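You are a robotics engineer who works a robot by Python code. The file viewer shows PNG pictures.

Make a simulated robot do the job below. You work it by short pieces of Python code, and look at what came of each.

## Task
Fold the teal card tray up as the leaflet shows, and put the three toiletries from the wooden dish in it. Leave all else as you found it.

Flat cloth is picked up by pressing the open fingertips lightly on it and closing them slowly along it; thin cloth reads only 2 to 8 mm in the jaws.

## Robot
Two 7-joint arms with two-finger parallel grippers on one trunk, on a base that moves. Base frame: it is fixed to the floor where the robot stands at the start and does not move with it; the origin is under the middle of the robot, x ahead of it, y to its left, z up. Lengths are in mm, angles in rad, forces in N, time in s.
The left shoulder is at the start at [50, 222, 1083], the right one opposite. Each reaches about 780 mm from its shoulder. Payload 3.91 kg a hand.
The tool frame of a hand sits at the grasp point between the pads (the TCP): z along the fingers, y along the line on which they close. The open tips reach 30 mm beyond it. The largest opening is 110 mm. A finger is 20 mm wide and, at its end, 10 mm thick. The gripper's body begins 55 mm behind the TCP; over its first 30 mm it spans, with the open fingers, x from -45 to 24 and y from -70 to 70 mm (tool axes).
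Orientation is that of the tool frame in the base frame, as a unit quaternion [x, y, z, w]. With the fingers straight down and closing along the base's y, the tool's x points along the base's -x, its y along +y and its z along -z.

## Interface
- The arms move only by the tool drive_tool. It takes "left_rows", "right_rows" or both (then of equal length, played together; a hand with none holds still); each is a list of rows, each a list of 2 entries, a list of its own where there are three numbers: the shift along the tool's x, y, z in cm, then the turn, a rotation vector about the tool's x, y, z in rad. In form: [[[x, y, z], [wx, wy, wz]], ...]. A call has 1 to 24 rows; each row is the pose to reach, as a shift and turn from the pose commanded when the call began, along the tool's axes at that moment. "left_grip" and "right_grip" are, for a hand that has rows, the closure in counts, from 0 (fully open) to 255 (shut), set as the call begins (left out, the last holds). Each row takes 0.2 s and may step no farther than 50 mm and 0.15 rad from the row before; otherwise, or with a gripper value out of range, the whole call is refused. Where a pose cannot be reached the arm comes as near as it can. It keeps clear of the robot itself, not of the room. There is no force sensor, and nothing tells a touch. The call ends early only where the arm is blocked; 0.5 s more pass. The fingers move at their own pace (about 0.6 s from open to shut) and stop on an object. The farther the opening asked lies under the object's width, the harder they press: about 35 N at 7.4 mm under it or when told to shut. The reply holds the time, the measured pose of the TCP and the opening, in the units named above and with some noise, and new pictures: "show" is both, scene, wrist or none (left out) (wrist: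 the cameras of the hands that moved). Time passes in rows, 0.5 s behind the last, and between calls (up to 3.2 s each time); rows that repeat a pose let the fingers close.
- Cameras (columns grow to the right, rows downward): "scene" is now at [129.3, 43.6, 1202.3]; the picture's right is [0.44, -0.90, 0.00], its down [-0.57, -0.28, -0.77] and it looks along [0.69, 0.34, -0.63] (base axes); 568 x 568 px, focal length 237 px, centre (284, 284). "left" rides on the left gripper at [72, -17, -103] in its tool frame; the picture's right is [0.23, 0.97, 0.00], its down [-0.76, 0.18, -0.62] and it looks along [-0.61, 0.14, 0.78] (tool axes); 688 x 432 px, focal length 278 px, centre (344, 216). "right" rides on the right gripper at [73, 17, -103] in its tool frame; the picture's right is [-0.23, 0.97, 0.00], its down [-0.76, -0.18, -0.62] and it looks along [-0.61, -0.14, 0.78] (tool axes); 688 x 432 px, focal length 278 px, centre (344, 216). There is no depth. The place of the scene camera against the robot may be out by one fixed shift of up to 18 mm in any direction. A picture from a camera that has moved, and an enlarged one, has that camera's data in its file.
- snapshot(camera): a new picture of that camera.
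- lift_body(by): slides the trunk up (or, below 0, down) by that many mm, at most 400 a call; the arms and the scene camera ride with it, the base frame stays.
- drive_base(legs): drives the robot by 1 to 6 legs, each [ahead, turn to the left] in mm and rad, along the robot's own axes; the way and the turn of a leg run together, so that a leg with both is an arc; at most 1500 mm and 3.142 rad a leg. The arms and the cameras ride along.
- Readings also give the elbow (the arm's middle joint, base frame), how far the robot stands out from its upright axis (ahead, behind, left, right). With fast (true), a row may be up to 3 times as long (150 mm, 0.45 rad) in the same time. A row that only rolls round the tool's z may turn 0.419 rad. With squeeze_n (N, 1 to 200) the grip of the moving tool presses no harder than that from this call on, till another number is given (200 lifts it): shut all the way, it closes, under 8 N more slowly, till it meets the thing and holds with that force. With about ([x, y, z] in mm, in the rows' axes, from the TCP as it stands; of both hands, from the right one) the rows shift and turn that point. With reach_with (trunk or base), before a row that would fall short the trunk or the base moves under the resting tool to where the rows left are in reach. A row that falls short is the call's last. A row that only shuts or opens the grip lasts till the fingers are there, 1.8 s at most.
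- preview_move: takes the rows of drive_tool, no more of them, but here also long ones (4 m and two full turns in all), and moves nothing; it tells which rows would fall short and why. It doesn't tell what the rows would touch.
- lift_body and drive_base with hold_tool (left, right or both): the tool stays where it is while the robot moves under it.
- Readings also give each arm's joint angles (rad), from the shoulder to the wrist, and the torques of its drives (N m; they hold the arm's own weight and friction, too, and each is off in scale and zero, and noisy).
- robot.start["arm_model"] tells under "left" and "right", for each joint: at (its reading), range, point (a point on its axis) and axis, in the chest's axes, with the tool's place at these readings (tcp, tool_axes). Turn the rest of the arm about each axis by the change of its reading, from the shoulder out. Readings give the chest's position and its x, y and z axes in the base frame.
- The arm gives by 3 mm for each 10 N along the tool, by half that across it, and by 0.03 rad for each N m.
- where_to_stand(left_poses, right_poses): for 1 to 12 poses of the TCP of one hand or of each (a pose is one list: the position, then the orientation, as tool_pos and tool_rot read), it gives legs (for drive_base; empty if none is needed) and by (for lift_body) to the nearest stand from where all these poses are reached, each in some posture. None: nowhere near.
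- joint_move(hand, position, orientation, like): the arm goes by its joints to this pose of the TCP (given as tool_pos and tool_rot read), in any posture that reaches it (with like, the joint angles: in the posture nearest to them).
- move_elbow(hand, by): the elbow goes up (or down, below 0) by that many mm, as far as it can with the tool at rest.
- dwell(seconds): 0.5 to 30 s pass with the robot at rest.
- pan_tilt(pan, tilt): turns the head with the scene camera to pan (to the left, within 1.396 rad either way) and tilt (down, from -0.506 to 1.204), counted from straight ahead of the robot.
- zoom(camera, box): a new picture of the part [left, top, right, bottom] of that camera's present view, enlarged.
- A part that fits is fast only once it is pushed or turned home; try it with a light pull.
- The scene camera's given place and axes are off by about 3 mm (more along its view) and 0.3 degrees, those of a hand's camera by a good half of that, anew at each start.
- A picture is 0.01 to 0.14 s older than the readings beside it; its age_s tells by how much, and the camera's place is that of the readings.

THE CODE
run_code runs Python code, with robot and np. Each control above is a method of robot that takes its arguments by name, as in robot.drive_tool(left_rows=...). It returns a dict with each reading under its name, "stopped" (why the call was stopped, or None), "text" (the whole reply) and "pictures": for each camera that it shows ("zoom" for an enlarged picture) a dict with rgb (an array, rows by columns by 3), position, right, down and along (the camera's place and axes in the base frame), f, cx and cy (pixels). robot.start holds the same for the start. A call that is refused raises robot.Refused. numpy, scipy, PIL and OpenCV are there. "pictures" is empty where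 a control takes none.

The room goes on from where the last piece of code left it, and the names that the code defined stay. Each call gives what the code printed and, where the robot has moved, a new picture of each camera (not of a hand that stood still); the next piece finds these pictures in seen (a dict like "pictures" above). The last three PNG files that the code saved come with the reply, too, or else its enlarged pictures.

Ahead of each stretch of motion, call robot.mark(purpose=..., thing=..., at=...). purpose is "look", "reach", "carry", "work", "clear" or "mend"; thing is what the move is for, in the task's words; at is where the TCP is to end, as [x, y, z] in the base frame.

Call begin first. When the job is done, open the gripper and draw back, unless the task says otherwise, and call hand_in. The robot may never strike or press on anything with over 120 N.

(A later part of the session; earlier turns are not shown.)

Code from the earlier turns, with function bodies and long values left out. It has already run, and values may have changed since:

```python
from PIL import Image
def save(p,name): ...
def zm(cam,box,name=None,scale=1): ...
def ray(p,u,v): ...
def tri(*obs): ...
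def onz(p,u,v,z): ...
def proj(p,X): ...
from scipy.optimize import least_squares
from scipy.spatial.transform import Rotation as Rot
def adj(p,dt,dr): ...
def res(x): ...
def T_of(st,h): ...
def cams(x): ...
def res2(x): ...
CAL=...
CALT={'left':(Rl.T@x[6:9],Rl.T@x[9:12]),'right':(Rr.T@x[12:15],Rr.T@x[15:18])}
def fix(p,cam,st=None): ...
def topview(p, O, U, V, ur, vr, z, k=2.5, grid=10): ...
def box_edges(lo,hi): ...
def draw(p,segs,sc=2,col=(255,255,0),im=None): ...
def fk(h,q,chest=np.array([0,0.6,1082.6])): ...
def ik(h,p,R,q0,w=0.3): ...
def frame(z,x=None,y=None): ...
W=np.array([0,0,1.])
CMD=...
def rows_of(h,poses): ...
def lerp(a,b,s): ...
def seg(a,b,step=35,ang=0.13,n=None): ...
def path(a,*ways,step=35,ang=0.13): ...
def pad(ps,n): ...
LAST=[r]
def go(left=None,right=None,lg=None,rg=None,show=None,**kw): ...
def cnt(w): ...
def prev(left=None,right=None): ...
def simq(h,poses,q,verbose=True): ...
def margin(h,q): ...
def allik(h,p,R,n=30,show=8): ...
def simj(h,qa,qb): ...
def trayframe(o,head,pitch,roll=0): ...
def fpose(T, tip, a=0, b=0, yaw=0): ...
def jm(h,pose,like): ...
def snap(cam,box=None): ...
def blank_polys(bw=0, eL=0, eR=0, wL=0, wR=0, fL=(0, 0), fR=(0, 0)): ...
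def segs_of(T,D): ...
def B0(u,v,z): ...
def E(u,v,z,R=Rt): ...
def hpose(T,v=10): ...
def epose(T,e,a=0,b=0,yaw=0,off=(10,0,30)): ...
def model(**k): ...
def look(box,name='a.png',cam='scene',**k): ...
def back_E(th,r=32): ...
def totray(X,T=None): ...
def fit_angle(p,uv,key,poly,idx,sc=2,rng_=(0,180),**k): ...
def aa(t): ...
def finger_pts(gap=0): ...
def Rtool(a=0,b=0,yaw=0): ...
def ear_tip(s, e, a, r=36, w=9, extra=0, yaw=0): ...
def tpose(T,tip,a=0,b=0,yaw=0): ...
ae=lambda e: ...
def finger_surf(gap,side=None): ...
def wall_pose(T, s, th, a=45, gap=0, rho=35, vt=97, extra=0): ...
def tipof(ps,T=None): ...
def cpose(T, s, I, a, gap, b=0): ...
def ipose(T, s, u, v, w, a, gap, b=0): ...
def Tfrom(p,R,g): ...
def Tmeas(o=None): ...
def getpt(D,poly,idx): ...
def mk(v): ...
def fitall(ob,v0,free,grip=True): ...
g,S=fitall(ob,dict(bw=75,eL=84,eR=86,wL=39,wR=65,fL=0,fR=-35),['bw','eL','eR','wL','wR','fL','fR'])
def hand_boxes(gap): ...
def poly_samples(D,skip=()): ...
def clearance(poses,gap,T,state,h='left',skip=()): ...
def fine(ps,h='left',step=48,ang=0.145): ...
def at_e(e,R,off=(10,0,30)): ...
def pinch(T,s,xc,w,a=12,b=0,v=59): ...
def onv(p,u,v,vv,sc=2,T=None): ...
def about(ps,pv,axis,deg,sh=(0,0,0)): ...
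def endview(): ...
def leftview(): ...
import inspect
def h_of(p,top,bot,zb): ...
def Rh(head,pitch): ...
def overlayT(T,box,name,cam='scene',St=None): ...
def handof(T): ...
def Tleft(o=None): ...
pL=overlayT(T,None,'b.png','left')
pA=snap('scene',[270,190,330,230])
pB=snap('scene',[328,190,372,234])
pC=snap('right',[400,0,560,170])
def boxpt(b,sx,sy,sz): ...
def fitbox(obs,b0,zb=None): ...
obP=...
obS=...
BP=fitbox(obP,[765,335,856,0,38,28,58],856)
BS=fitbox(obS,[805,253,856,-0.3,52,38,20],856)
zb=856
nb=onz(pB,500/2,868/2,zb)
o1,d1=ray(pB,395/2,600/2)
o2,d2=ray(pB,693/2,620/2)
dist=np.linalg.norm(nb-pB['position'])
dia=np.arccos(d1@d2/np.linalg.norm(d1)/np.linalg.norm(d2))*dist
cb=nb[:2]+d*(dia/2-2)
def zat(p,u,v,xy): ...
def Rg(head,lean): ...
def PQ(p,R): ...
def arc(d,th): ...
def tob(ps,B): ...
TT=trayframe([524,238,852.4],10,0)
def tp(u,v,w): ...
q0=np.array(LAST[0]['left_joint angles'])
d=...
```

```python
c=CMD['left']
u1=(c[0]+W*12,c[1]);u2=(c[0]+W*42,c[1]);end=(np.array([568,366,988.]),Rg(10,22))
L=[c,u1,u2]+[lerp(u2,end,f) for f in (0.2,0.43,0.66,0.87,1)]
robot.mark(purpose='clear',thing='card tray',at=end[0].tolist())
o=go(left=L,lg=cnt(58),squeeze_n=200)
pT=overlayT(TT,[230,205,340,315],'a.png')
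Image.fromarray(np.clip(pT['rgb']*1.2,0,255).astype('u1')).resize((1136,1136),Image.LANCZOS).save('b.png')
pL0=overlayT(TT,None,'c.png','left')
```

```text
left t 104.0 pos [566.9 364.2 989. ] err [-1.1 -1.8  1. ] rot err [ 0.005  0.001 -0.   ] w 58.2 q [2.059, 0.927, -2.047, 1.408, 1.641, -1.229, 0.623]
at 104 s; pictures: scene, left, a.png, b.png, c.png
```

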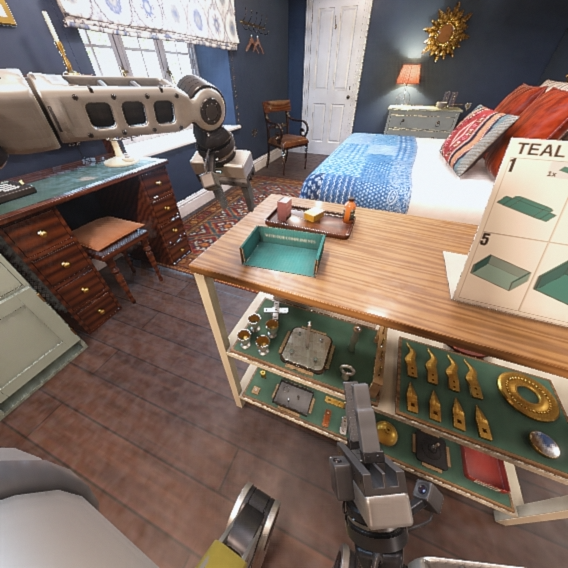

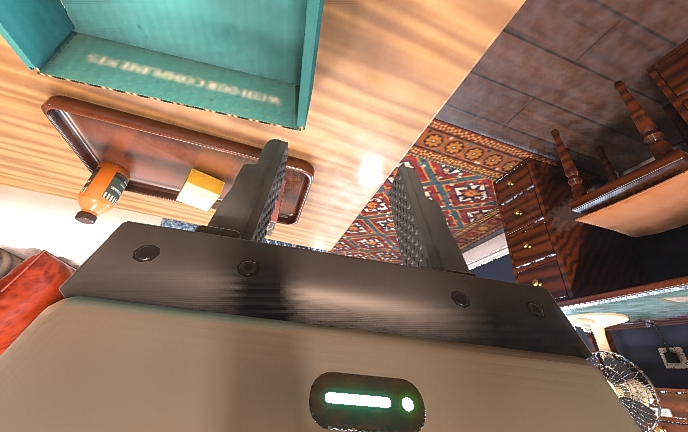

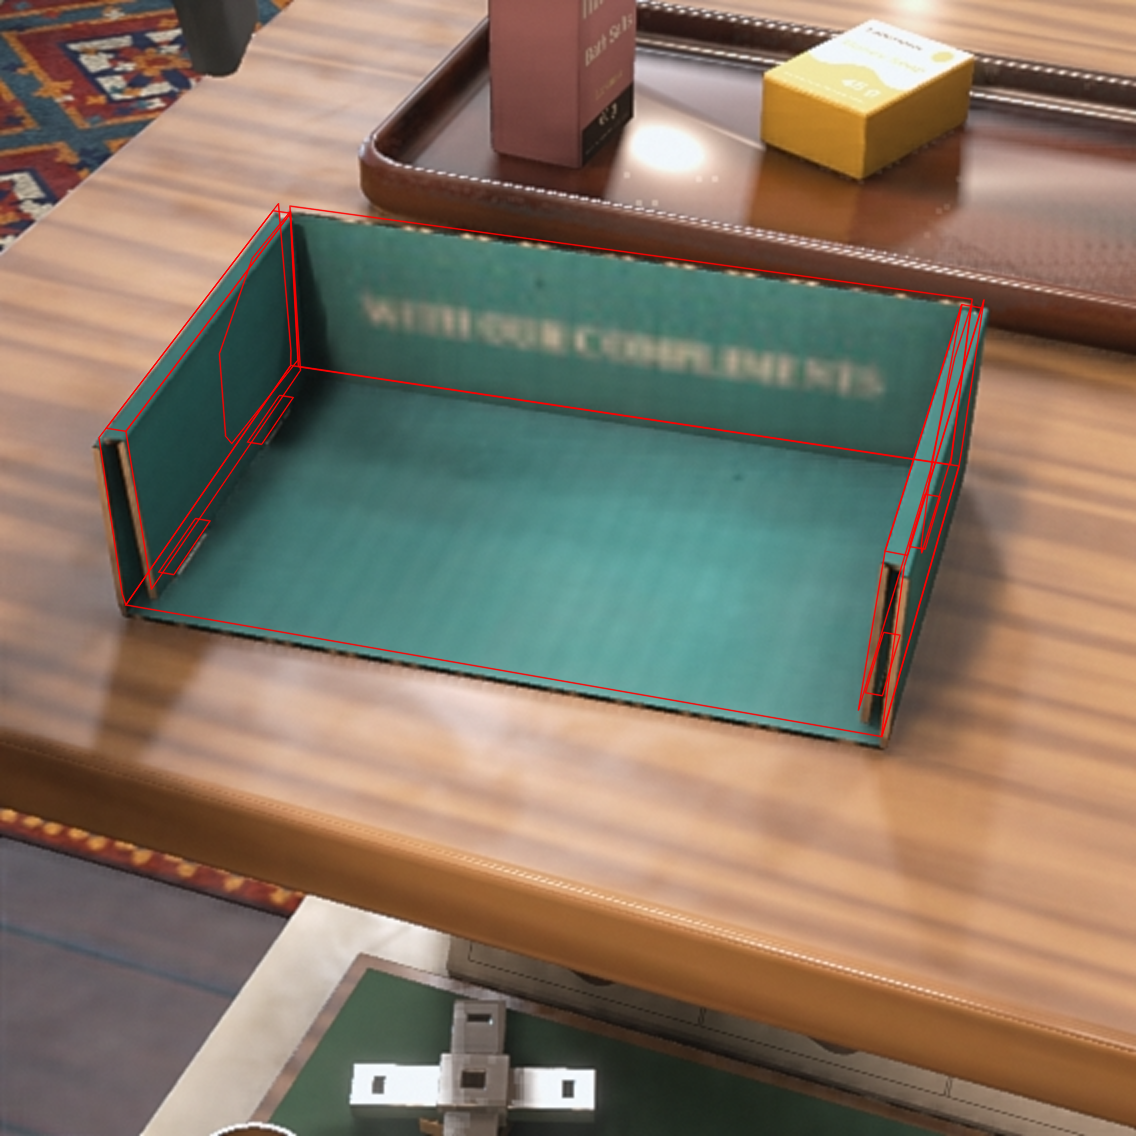

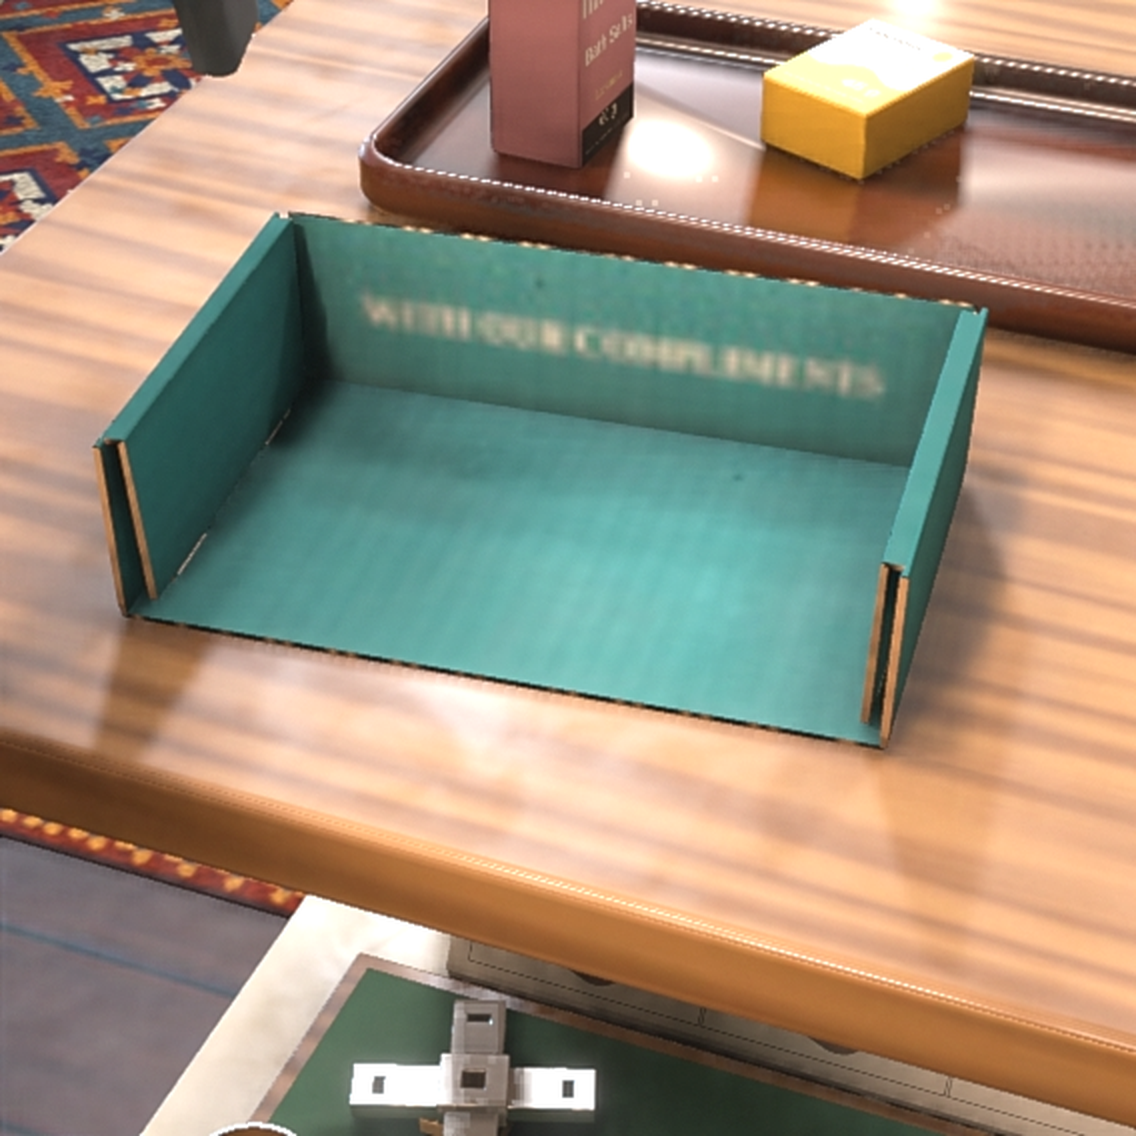

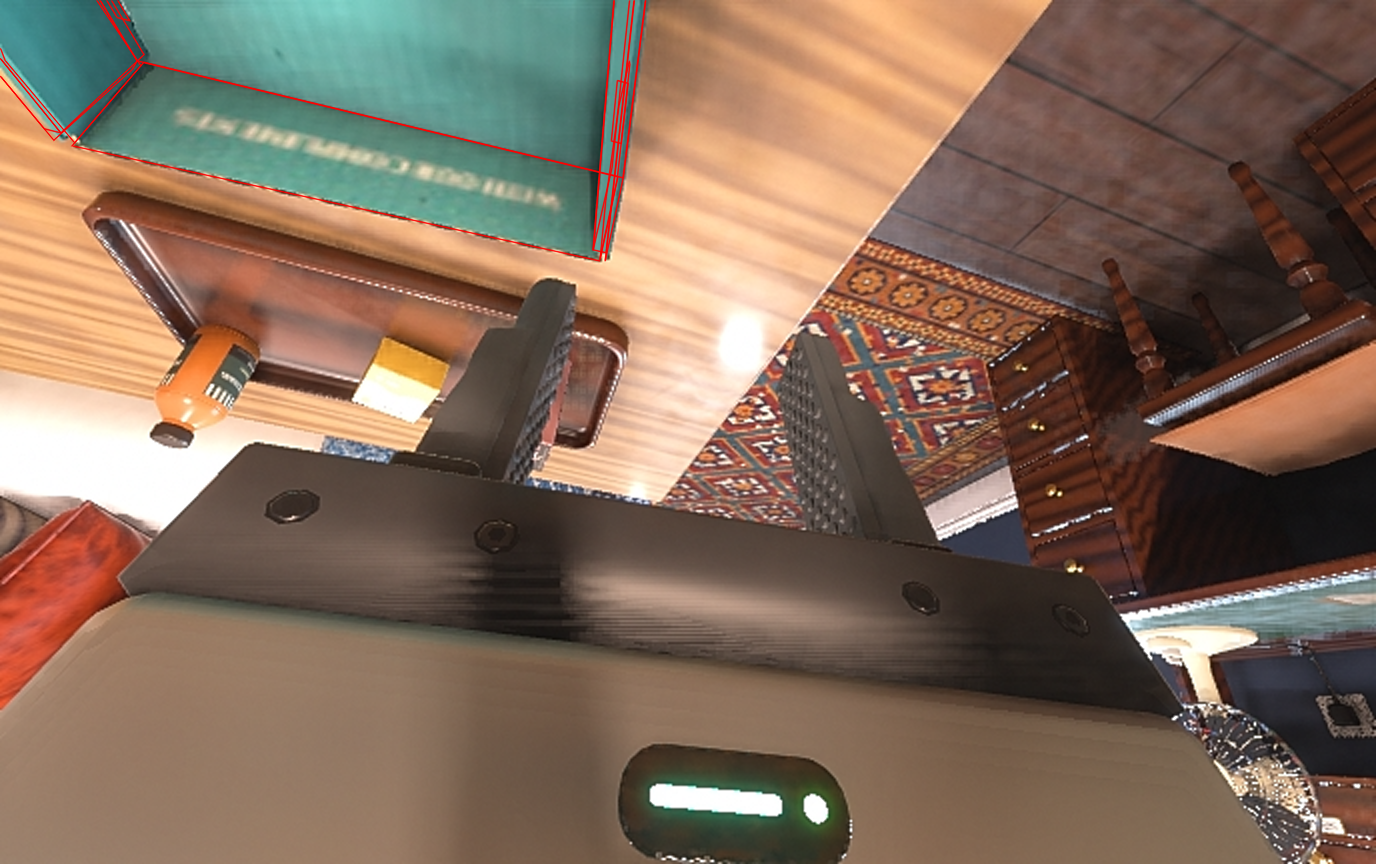

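```python
pE=snap('left',[65,150,235,230]);Image.fromarray(pE['rgb']).resize((1376,864),Image.LANCZOS).save('a.png')
pF=snap('left',[255,60,345,140]);Image.fromarray(np.clip(pF['rgb']*1.2,0,255).astype('u1')).resize((1376,864),Image.LANCZOS).save('b.png')
pG=snap('left',[0,0,110,85]);Image.fromarray(np.clip(pG['rgb']*1.2,0,255).astype('u1')).resize((1376,864),Image.LANCZOS).save('c.png')
print([ (k,proj(pE,boxpt(BS,*k))*2) for k in[(-1,1,1),(-1,-1,1),(1,-1,1),(1,1,1),(-1,1,0),(-1,-1,0)]])
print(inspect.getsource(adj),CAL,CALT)
```

```text
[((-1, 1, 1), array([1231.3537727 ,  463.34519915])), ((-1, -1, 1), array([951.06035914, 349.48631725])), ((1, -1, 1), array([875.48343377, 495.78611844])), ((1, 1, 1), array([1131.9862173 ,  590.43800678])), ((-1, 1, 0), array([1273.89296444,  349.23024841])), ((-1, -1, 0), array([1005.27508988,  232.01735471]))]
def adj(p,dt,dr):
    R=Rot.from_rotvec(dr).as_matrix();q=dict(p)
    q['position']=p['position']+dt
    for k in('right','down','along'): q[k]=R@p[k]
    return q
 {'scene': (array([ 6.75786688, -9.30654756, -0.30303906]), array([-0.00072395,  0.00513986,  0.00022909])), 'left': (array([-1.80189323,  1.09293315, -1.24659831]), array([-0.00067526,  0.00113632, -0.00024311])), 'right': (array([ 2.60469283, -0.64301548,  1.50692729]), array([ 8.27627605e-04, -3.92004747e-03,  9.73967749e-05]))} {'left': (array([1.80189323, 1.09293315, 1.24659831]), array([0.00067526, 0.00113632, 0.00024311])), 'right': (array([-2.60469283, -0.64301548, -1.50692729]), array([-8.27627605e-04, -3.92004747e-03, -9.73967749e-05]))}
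at 104 s; pictures: a.png, b.png, c.png
```

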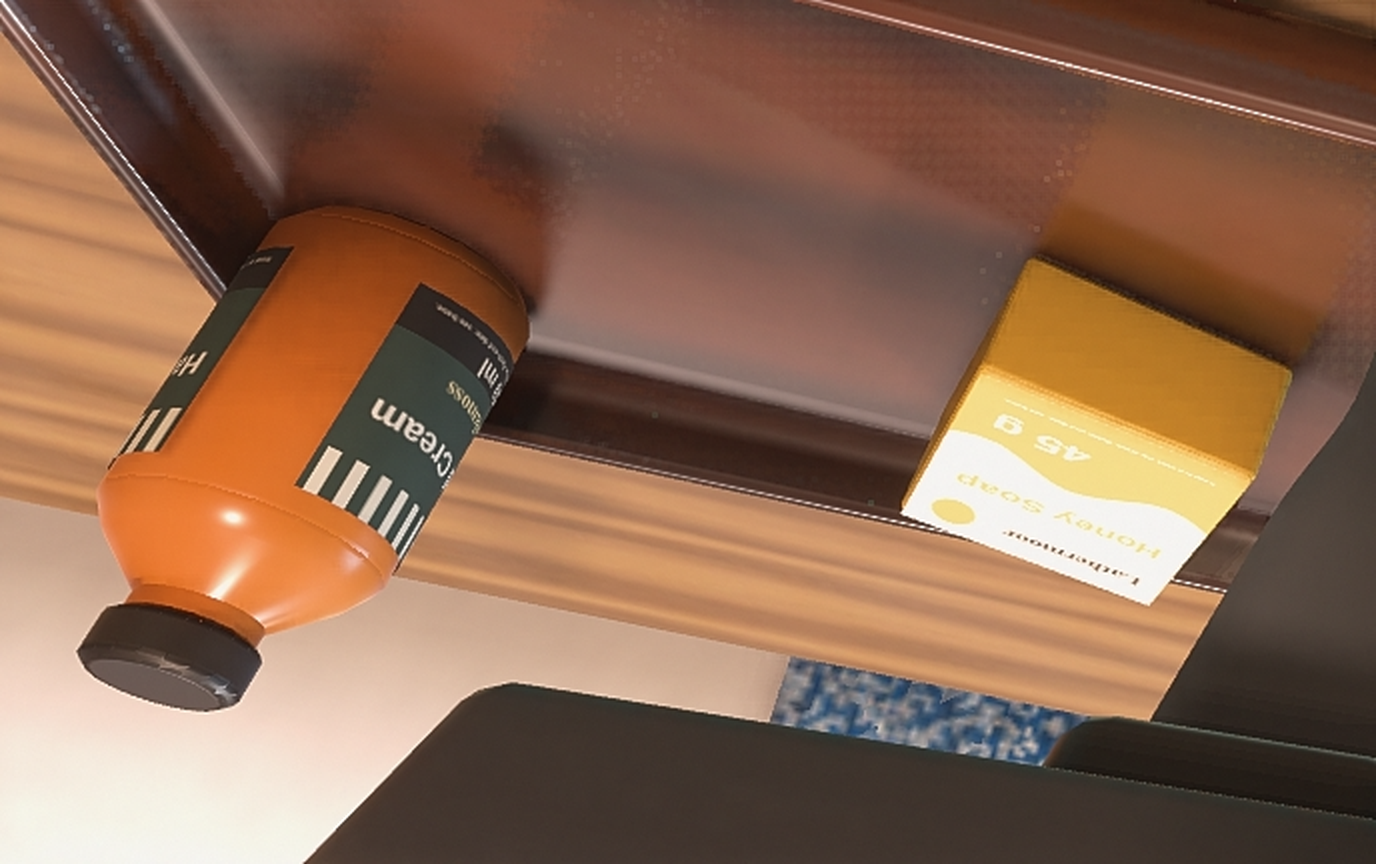

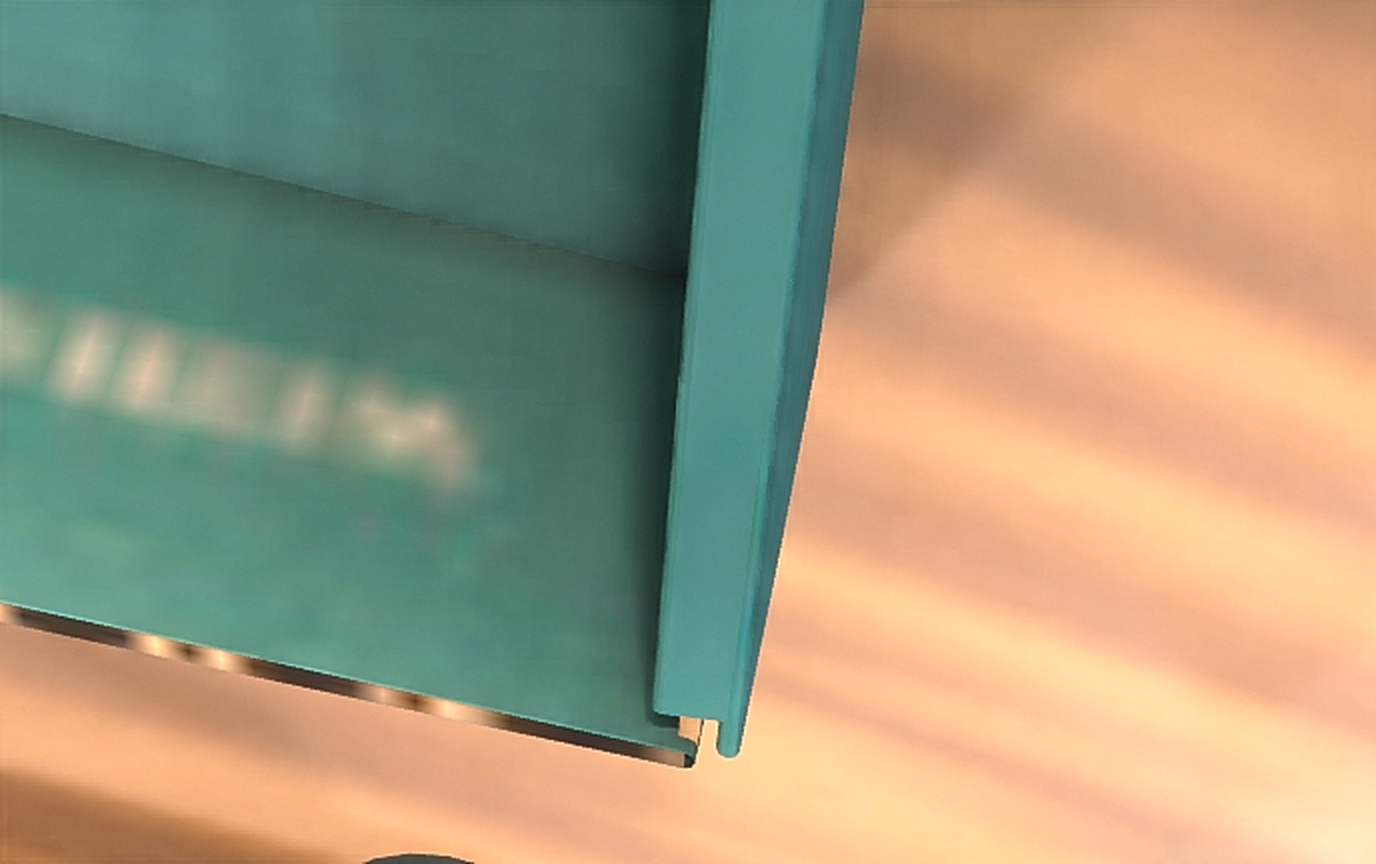

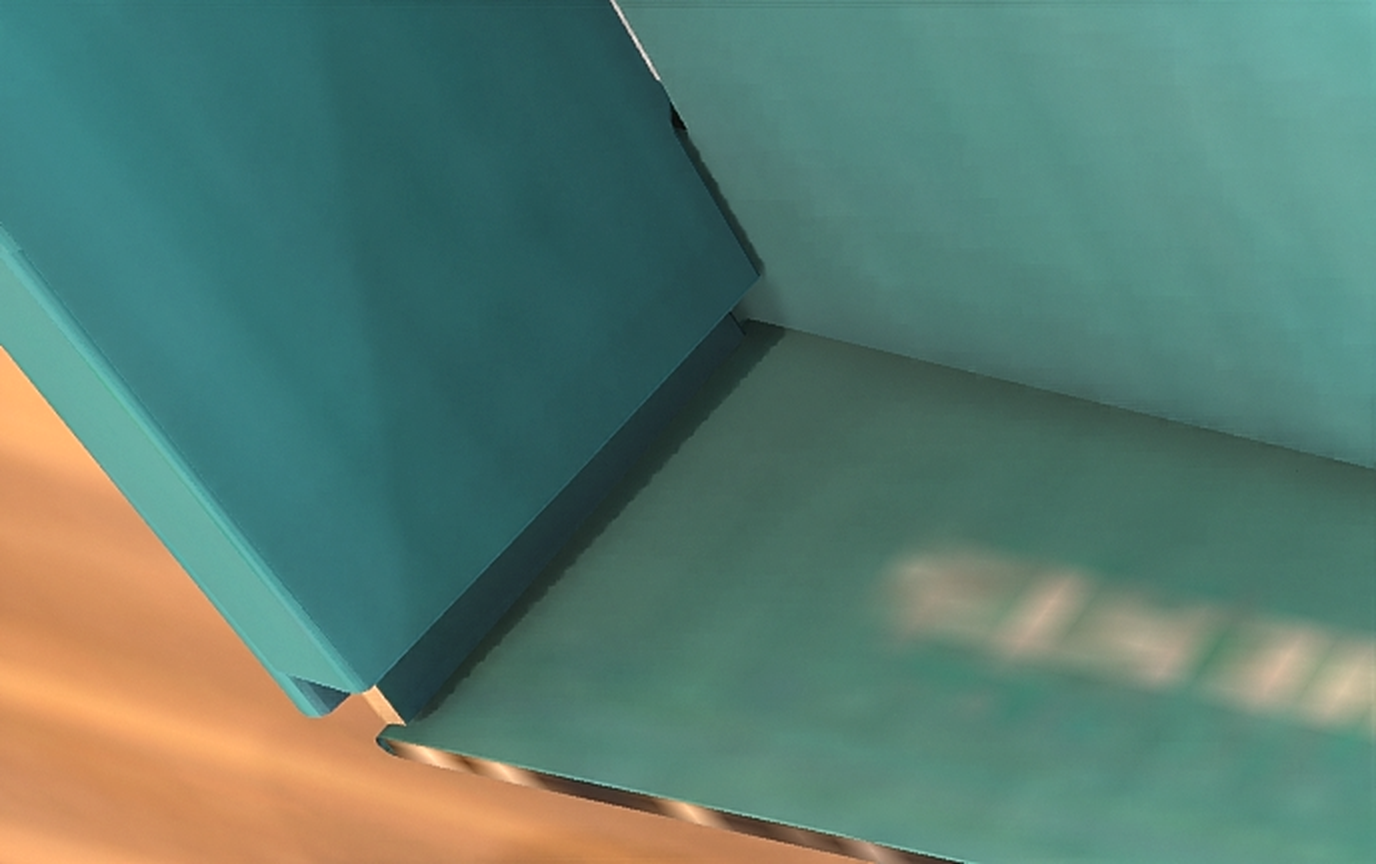

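```python
obS2=obS+[(pE,2,(-1,1,1),(1257,478)),(pE,2,(-1,-1,1),(977,368)),(pE,2,(1,-1,1),(900,513)),(pE,2,(1,1,1),(1151,606)),(pE,2,(-1,1,0),(1295,371)),(pE,2,(-1,-1,0),(1029,254))]
BS=fitbox(obS2,BS)
print(tri((pB,612/2,200/2),(pE,157/2,685/2)),tri((pB,592/2,500/2),(pE,181/2,408/2)),tri((pB,461/2,468/2),(pE,297/2,487/2)),tri((pB,409/2,767/2),(pE,419/2,283/2)))
B=arc(90,-0.33);Q=Rot.from_euler('z',B[2]).as_matrix()
pe=Q@CMD['left'][0]+np.array([B[0]-1.2,B[1]-1.6,0]);print(B,pe)
old=dict(LAST[0]);CMD0={h:(CMD[h][0].copy(),CMD[h][1].copy()) for h in CMD}
robot.mark(purpose='reach',thing='orange bottle in the wooden dish',at=pe.round(1).tolist())
o=robot.drive_base(legs=[[90,-0.33]]);LAST[0]=o;print(o['text'])
```

```text
[ 8.1376e+02  2.5534e+02  8.5304e+02 -3.0000e-01  5.3490e+01  3.9670e+01
  2.1480e+01] head -17.2 [0.7 1.3 0.8 0.3 1.1 0.5 0.8 0.3 0.7 1.1 1.1 1.2 1.1]
(array([834.7, 152.4, 927.5]), [0.7, 0.7]) (array([818. , 145.6, 896.7]), [2.6, 2.6]) (array([820.5, 161. , 899.9]), [0.6, 0.6]) (array([820.1, 160.8, 863.4]), [0.7, 0.7])
(np.float64(89.57537138041864), np.float64(-13.115724492258089), -0.33) [744.3271709  147.47933311 988.        ]
t: 105.7
left_tool_pos: [742.4, 147.0, 988.9]
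left_tool_rot: [0.077, 0.979, -0.013, 0.19]
left_gripper_width: 58.2
left_joint angles: [2.056, 0.923, -2.046, 1.405, 1.641, -1.23, 0.623]
left_joint torques: [11.07, -2.59, 5.1, -1.37, -0.19, 0.37, -0.05]
left_elbow: [446.8, 339.2, 1165.4]
right_tool_pos: [365.5, -109.1, 860.2]
right_tool_rot: [-0.386, 0.319, -0.552, 0.667]
right_gripper_width: 30.2
right_joint angles: [0.775, 0.443, -2.101, 1.951, -1.62, -1.606, 0.374]
right_joint torques: [5.94, -0.01, 2.65, 4.07, -0.8, -0.31, -0.13]
right_elbow: [199.2, -404.6, 877.9]
trunk travel left (down, up): [-325.0, 158.0]
robot x, y, heading: [83.1, -17.8, -0.331]
stands out: [593.0, 293.0, 516.0, 401.0]
chest position: [87.3, -14.0, 1083.3]
chest axes: [[0.9461, -0.324, -0.0001], [0.324, 0.9461, 0.0001], [0.0, -0.0001, 1.0]]
head pan, tilt: [0.449, 0.723]
at 106 s; pictures: scene, right, left
```

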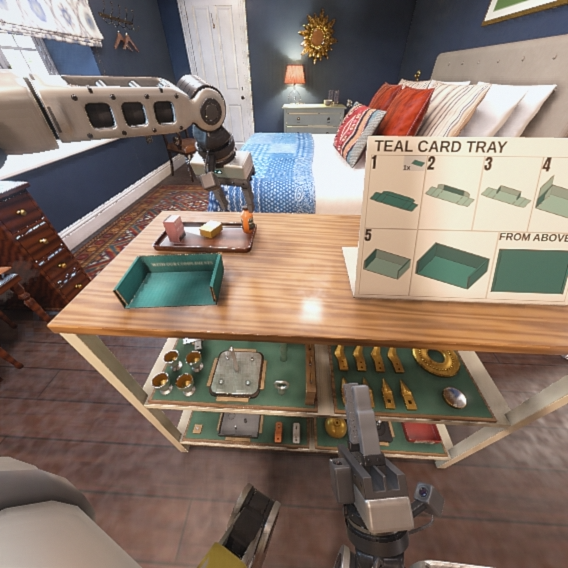

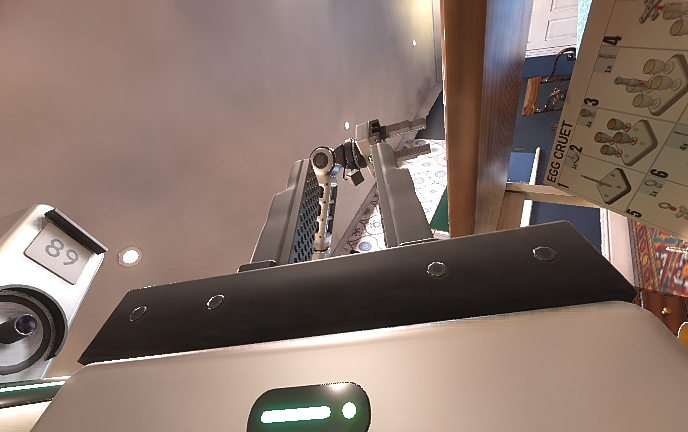

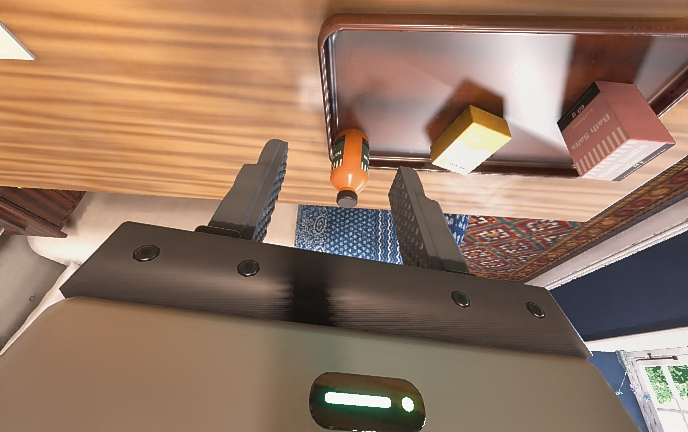

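```python
Q=Rot.from_euler('z',-0.3302).as_matrix()
for h in CMD:
    CMD[h]=(Q@(CMD0[h][0]-np.array([0.5,0.2,0]))+np.array([87.6,-14.0,0]),Q@CMD0[h][1])
    p,R=T_of(LAST[0],h);print(h,CMD[h][0],p-CMD[h][0],Rot.from_matrix(R@CMD[h][1].T).as_rotvec().round(3))
CALs0=CAL['scene'];CAL['scene']=(Q@CALs0[0],Q@CALs0[1])
pH=snap('left',[280,118,430,212]);Image.fromarray(pH['rgb']).resize((1376,864),Image.LANCZOS).save('a.png')
pI=snap('left',[420,50,688,200]);Image.fromarray(pI['rgb']).resize((1376,864),Image.LANCZOS).save('b.png')
pJ=snap('scene',[350,120,568,320]);Image.fromarray(pJ['rgb']).resize((1136,1136),Image.LANCZOS).save('c.png')
K=[(-1,1,1),(-1,-1,1),(1,-1,1),(1,1,1),(-1,1,0),(-1,-1,0),(1,-1,0)]
print([ (k,(proj(pI,boxpt(BS,*k))*2).round()) for k in K])
print([ (k,(proj(pI,boxpt(BP,*k))*2).round()) for k in K])
```

```text
left [743.0463902  148.03678461 988.        ] [-0.6463902  -1.03678461  0.9       ] [ 0.004  0.    -0.001]
right [ 366.12553202 -109.67558735  860.        ] [-0.62553202  0.57558735  0.2       ] [-0.001  0.001 -0.005]
[((-1, 1, 1), array([480., 506.])), ((-1, -1, 1), array([280., 425.])), ((1, -1, 1), array([ 67., 633.])), ((1, 1, 1), array([243., 693.])), ((-1, 1, 0), array([451., 413.])), ((-1, -1, 0), array([260., 332.])), ((1, -1, 0), array([ 58., 547.]))]
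[((-1, 1, 1), array([1362.,  510.])), ((-1, -1, 1), array([1116.,  485.])), ((1, -1, 1), array([848., 690.])), ((1, 1, 1), array([1053.,  711.])), ((-1, 1, 0), array([1138.,  203.])), ((-1, -1, 0), array([928., 181.])), ((1, -1, 0), array([721., 405.]))]
at 106 s; pictures: a.png, b.png, c.png
```

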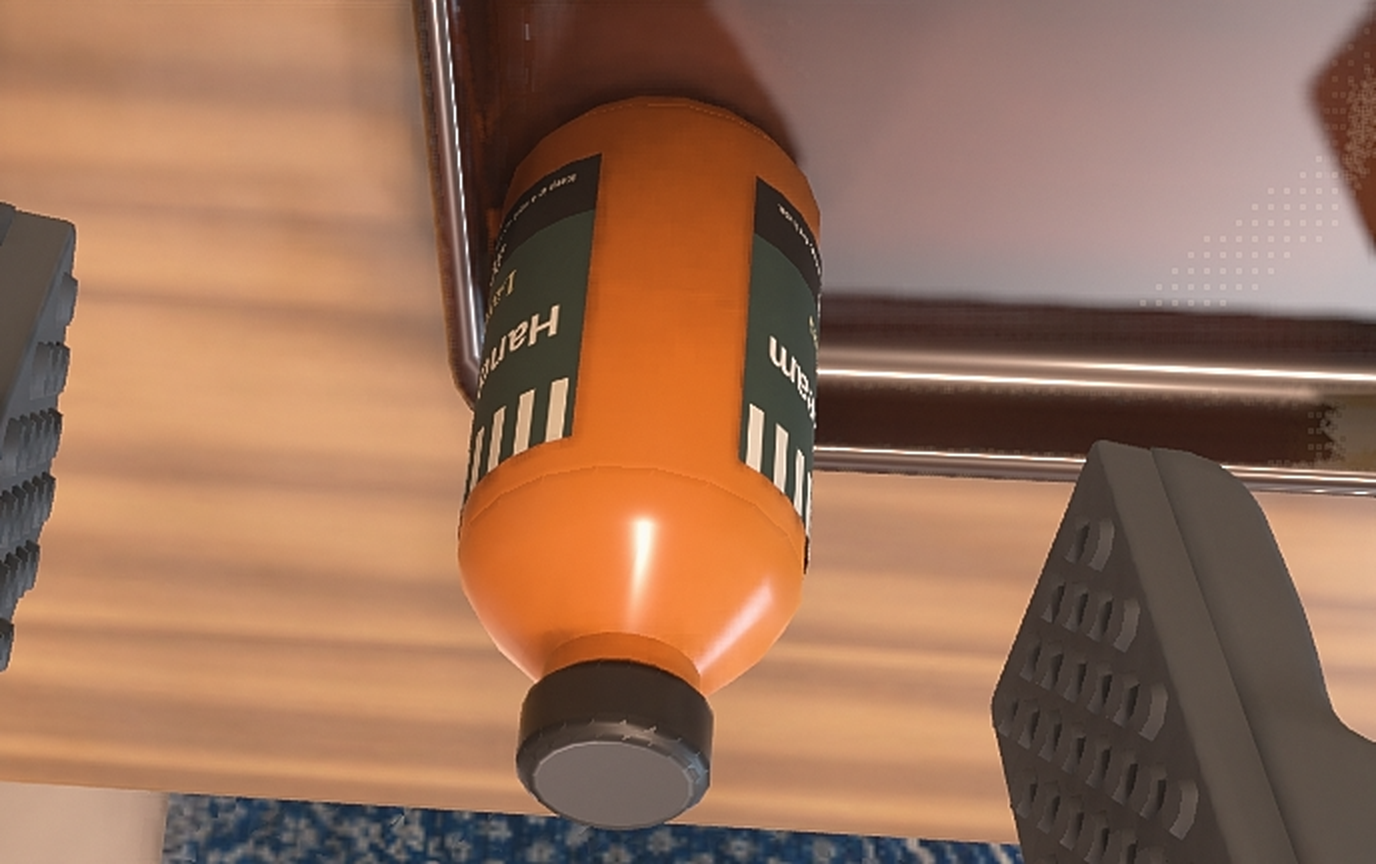

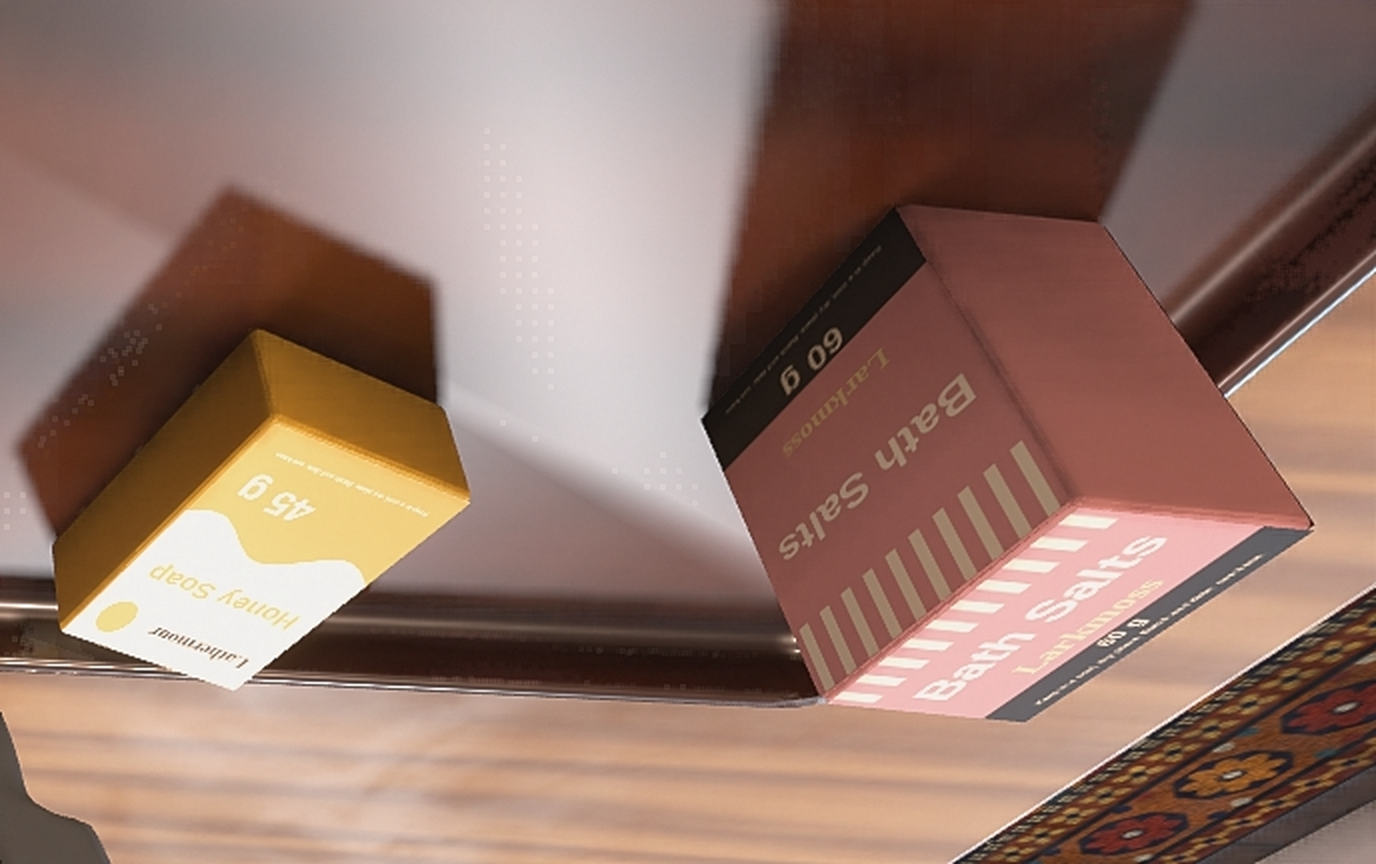

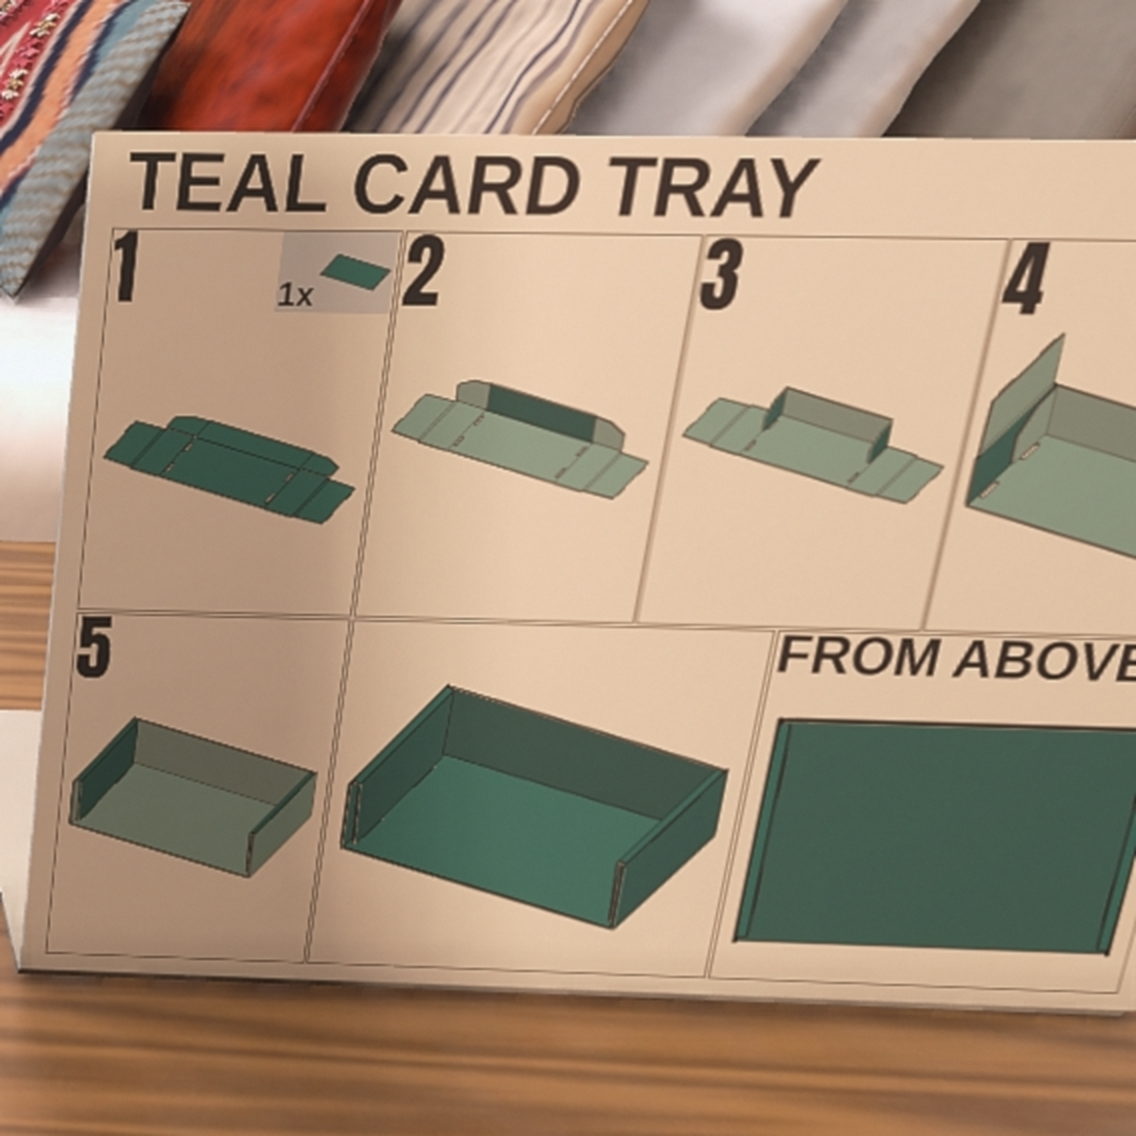

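```python
oSI=[(pI,2,k,uv) for k,uv in zip(K,[(472,501),(272,416),(59,630),(235,692),(443,406),(256,326),(51,543)])]
oPI=[(pI,2,k,uv) for k,uv in zip(K,[(1317,528),(1073,501),(823,701),(1026,723),(1102,221),(897,204),(700,421)])]
print('wrist only');BSw=fitbox(obS2[7:]+oSI,BS)
BS=fitbox(obS2+oSI,BS)
BP=fitbox(obP+oPI,BP)
BPw=fitbox(oPI,BP,BSw[2])
print('cap',tri((pB,612/2,200/2),(pE,157/2,685/2),(pH,612/2,783/2)),tri((pE,157/2,685/2),(pH,612/2,783/2)))
print('label',tri((pE,297/2,487/2),(pH,739/2,460/2)),tri((pE,419/2,283/2),(pH,757/2,176/2)),tri((pE,292/2,247/2),(pH,602/2,153/2)))
# bottom rim of the bottle
for z in (852,853,854,855): print(z,onz(pH,660/2,96/2,z),onz(pE,400/2,213/2,z))
pK=snap('scene',[140,200,270,320]);print(pK['position'])
sg=segs_of(TT,model(**mk(S)))
def boxsegs(b):
    E=[];
    for sx in(-1,1):
        for sy in(-1,1):E.append((boxpt(b,sx,sy,0),boxpt(b,sx,sy,1)))
    for sz in(0,1):
        for s in(-1,1):E+=[(boxpt(b,-1,s,sz),boxpt(b,1,s,sz)),(boxpt(b,s,-1,sz),boxpt(b,s,1,sz))]
    return E
Image.fromarray(draw(pK,list(sg)+boxsegs(BS)+boxsegs(BP),col=(255,0,0))).save('a.png')
```

```text
wrist only
[ 8.1436e+02  2.5470e+02  8.5256e+02 -3.0000e-01  5.4190e+01  3.9780e+01
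  2.1490e+01] head -17.3 [0.9 1.1 1.5 1.2 1.6 1.4 1.  1.7 0.8 0.4 1.5 0.9 1. ]
[ 8.1416e+02  2.5494e+02  8.5241e+02 -3.0000e-01  5.3900e+01  3.9690e+01
  2.1560e+01] head -17.2 [0.7 1.2 0.9 0.8 0.6 0.3 1.1 0.8 1.1 1.5 1.3 1.7 1.6 1.1 1.8 1.  0.7 1.5
 0.8 0.9]
[7.7144e+02 3.3784e+02 8.5222e+02 1.0000e-02 3.9520e+01 2.9830e+01
 5.9250e+01] head 0.5 [0.7 0.9 0.3 0.6 0.7 0.8 0.5 0.1 1.  0.4 0.2 1.  0.2 0.4]
[7.7093e+02 3.3711e+02 8.5256e+02 1.0000e-02 3.9410e+01 2.9760e+01
 5.9250e+01] head 0.6 [0.4 0.6 0.3 0.5 0.4 0.3 0.3]
cap (array([835.1, 151.6, 927.1]), [0.9, 1.0, 1.2]) (array([836.8, 150.9, 926.6]), [0.9, 0.9])
label (array([821.5, 159.9, 899.2]), [1.0, 1.0]) (array([820.7, 159.8, 863. ]), [1.0, 1.0]) (array([819.5, 144. , 863.2]), [0.9, 0.9])
852 [820.5 148.8 852. ] [822.6 152.6 852. ]
853 [819.6 148.8 853. ] [820.8 153.5 853. ]
854 [818.7 148.7 854. ] [819.1 154.4 854. ]
855 [817.8 148.7 855. ] [817.3 155.3 855. ]
[ 225.57530745  -26.894903   1198.49696094]
at 106 s; pictures: a.png
```

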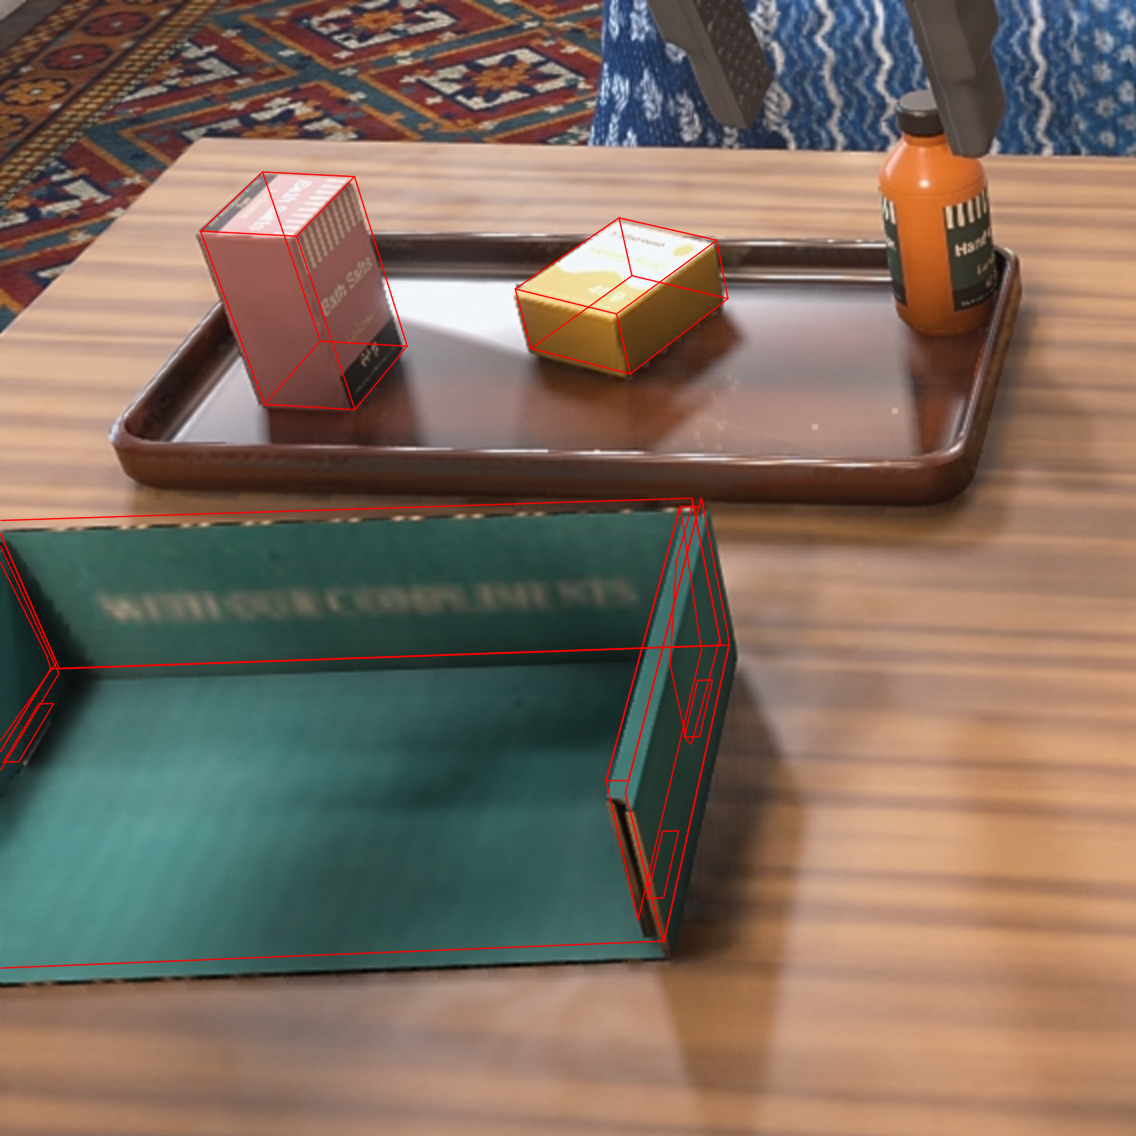

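```python
print(tri((pT,738/2,477/2),(pL0,278/2,51/2)),tri((pK,518/2,704/2),(pL0,278/2,51/2)),tri((pK,518/2,704/2),(pT,738/2,477/2)))
print('left in hand',onz(pL,250/2,383/2,851.6), tri((pL,250/2,383/2),(pL0,278/2,51/2)))
for z in (849,851):
    print(z,'front corners',onz(pT,124/2,613/2,z),onz(pT,886/2,746/2,z),onz(pK,668/2,959/2,z),'back crease',onz(pG,790/2,328/2,z),onz(pF,680/2,277/2,z),onz(pK,630/2,661/2,z),onz(pK,100/2,678/2,z))
print([ (TT[0]+TT[1]@np.array(x)).round(1) for x in([-90,0,0],[90,0,0],[84,111,0],[-84,111,0])])
```

```text
(array([623.9, 218.5, 850. ]), [0.2, 0.2]) (array([623.4, 218.5, 849.2]), [1.1, 1.1]) (array([617.9, 216. , 853.3]), [0.7, 0.7])
left in hand [623.1 217.2 851.6] (array([620. , 220.5, 855.8]), [0.8, 0.8])
849 front corners [509.1 328.  849. ] [540.9 148.6 849. ] [537.2 148.4 849. ] back crease [650.7 172.2 849. ] [621.8 335.8 849. ] [643.1 195.2 849. ] [619.4 334.1 849. ]
851 front corners [507.  326.3 851. ] [538.6 147.9 851. ] [535.4 147.4 851. ] back crease [648.9 173.8 851. ] [620.3 335.8 851. ] [640.7 193.9 851. ] [617.1 332.1 851. ]
[array([508.4, 326.6, 852.4]), array([539.6, 149.4, 852.4]), array([647.9, 174.6, 852.4]), array([618.7, 340. , 852.4])]
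at 106 s; pictures: none, as the robot has not moved
```

```python
TT=trayframe([523.5,237.8,850.0],10,0)
def bez(P,n,ease=True):
    P=[np.array(p,float) for p in P];ts=np.linspace(0,1,400);from math import comb
    X=sum(comb(len(P)-1,i)*((1-ts)**(len(P)-1-i)*ts**i)[:,None]*p for i,p in enumerate(P))
    s=np.r_[0,np.cumsum(np.linalg.norm(np.diff(X,axis=0),axis=1))];s/=s[-1]
    f=np.linspace(0,1,n+1)[1:];f=0.35*f+0.65*(3*f**2-2*f**3) if ease else f
    return [np.array([np.interp(t,s,X[:,k]) for k in range(3)]) for t in f],f
def flow(P,R1,n,r0=0,r1=1,h='left'):
    X,f=bez([CMD[h][0]]+list(P),n);R0=CMD[h][1]
    out=[(x,lerp((x,R0),(x,R1),float(np.clip((t-r0)/(r1-r0),0,1)))[1]) for x,t in zip(X,f)]
    a=CMD[h];st=[]
    for b in out: st.append((round(np.linalg.norm(b[0]-a[0])),round(float(Rot.from_matrix(b[1]@a[1].T).magnitude()),2)));a=b
    print(st);return out
Rb=Rg(-7,22);zt=Rb[:,2]
gB=np.array([835.5,151.2,893.])-14*zt
L=flow([gB-zt*75,gB-zt*45,gB],Rb,6,0,0.6)
print([l[0].round() for l in L])
robot.mark(purpose='reach',thing='orange bottle in the wooden dish',at=gB.round(1).tolist())
o=go(left=L)
if not o['stopped']:
    o=go(left=[L[-1]],lg=cnt(24),squeeze_n=15)
p1=snap('scene',[205,185,285,265]);Image.fromarray(p1['rgb']).resize((1136,1136),Image.LANCZOS).save('a.png')
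```

```text
[(14, 0.01), (23, 0.01), (27, 0.01), (27, 0.01), (23, 0.0), (14, 0.0)]
[array([756., 150., 985.]), array([777., 152., 977.]), array([800., 153., 961.]), array([816., 153., 939.]), array([825., 152., 919.]), array([830., 152., 906.])]
left t 107.4 pos [830.6 149.5 905.3] err [ 0.3 -2.3 -0.7] rot err [ 0.002 -0.001 -0.004] w 58.2 q [1.723, 0.672, -1.955, 0.822, 1.723, -1.082, 0.354]
left t 109.2 pos [830.6 149.8 905.4] err [ 0.3 -2.  -0.6] rot err [ 0.004 -0.001 -0.003] w 32.7 q [1.724, 0.674, -1.957, 0.822, 1.721, -1.08, 0.354]
at 109 s; pictures: scene, left, a.png
```

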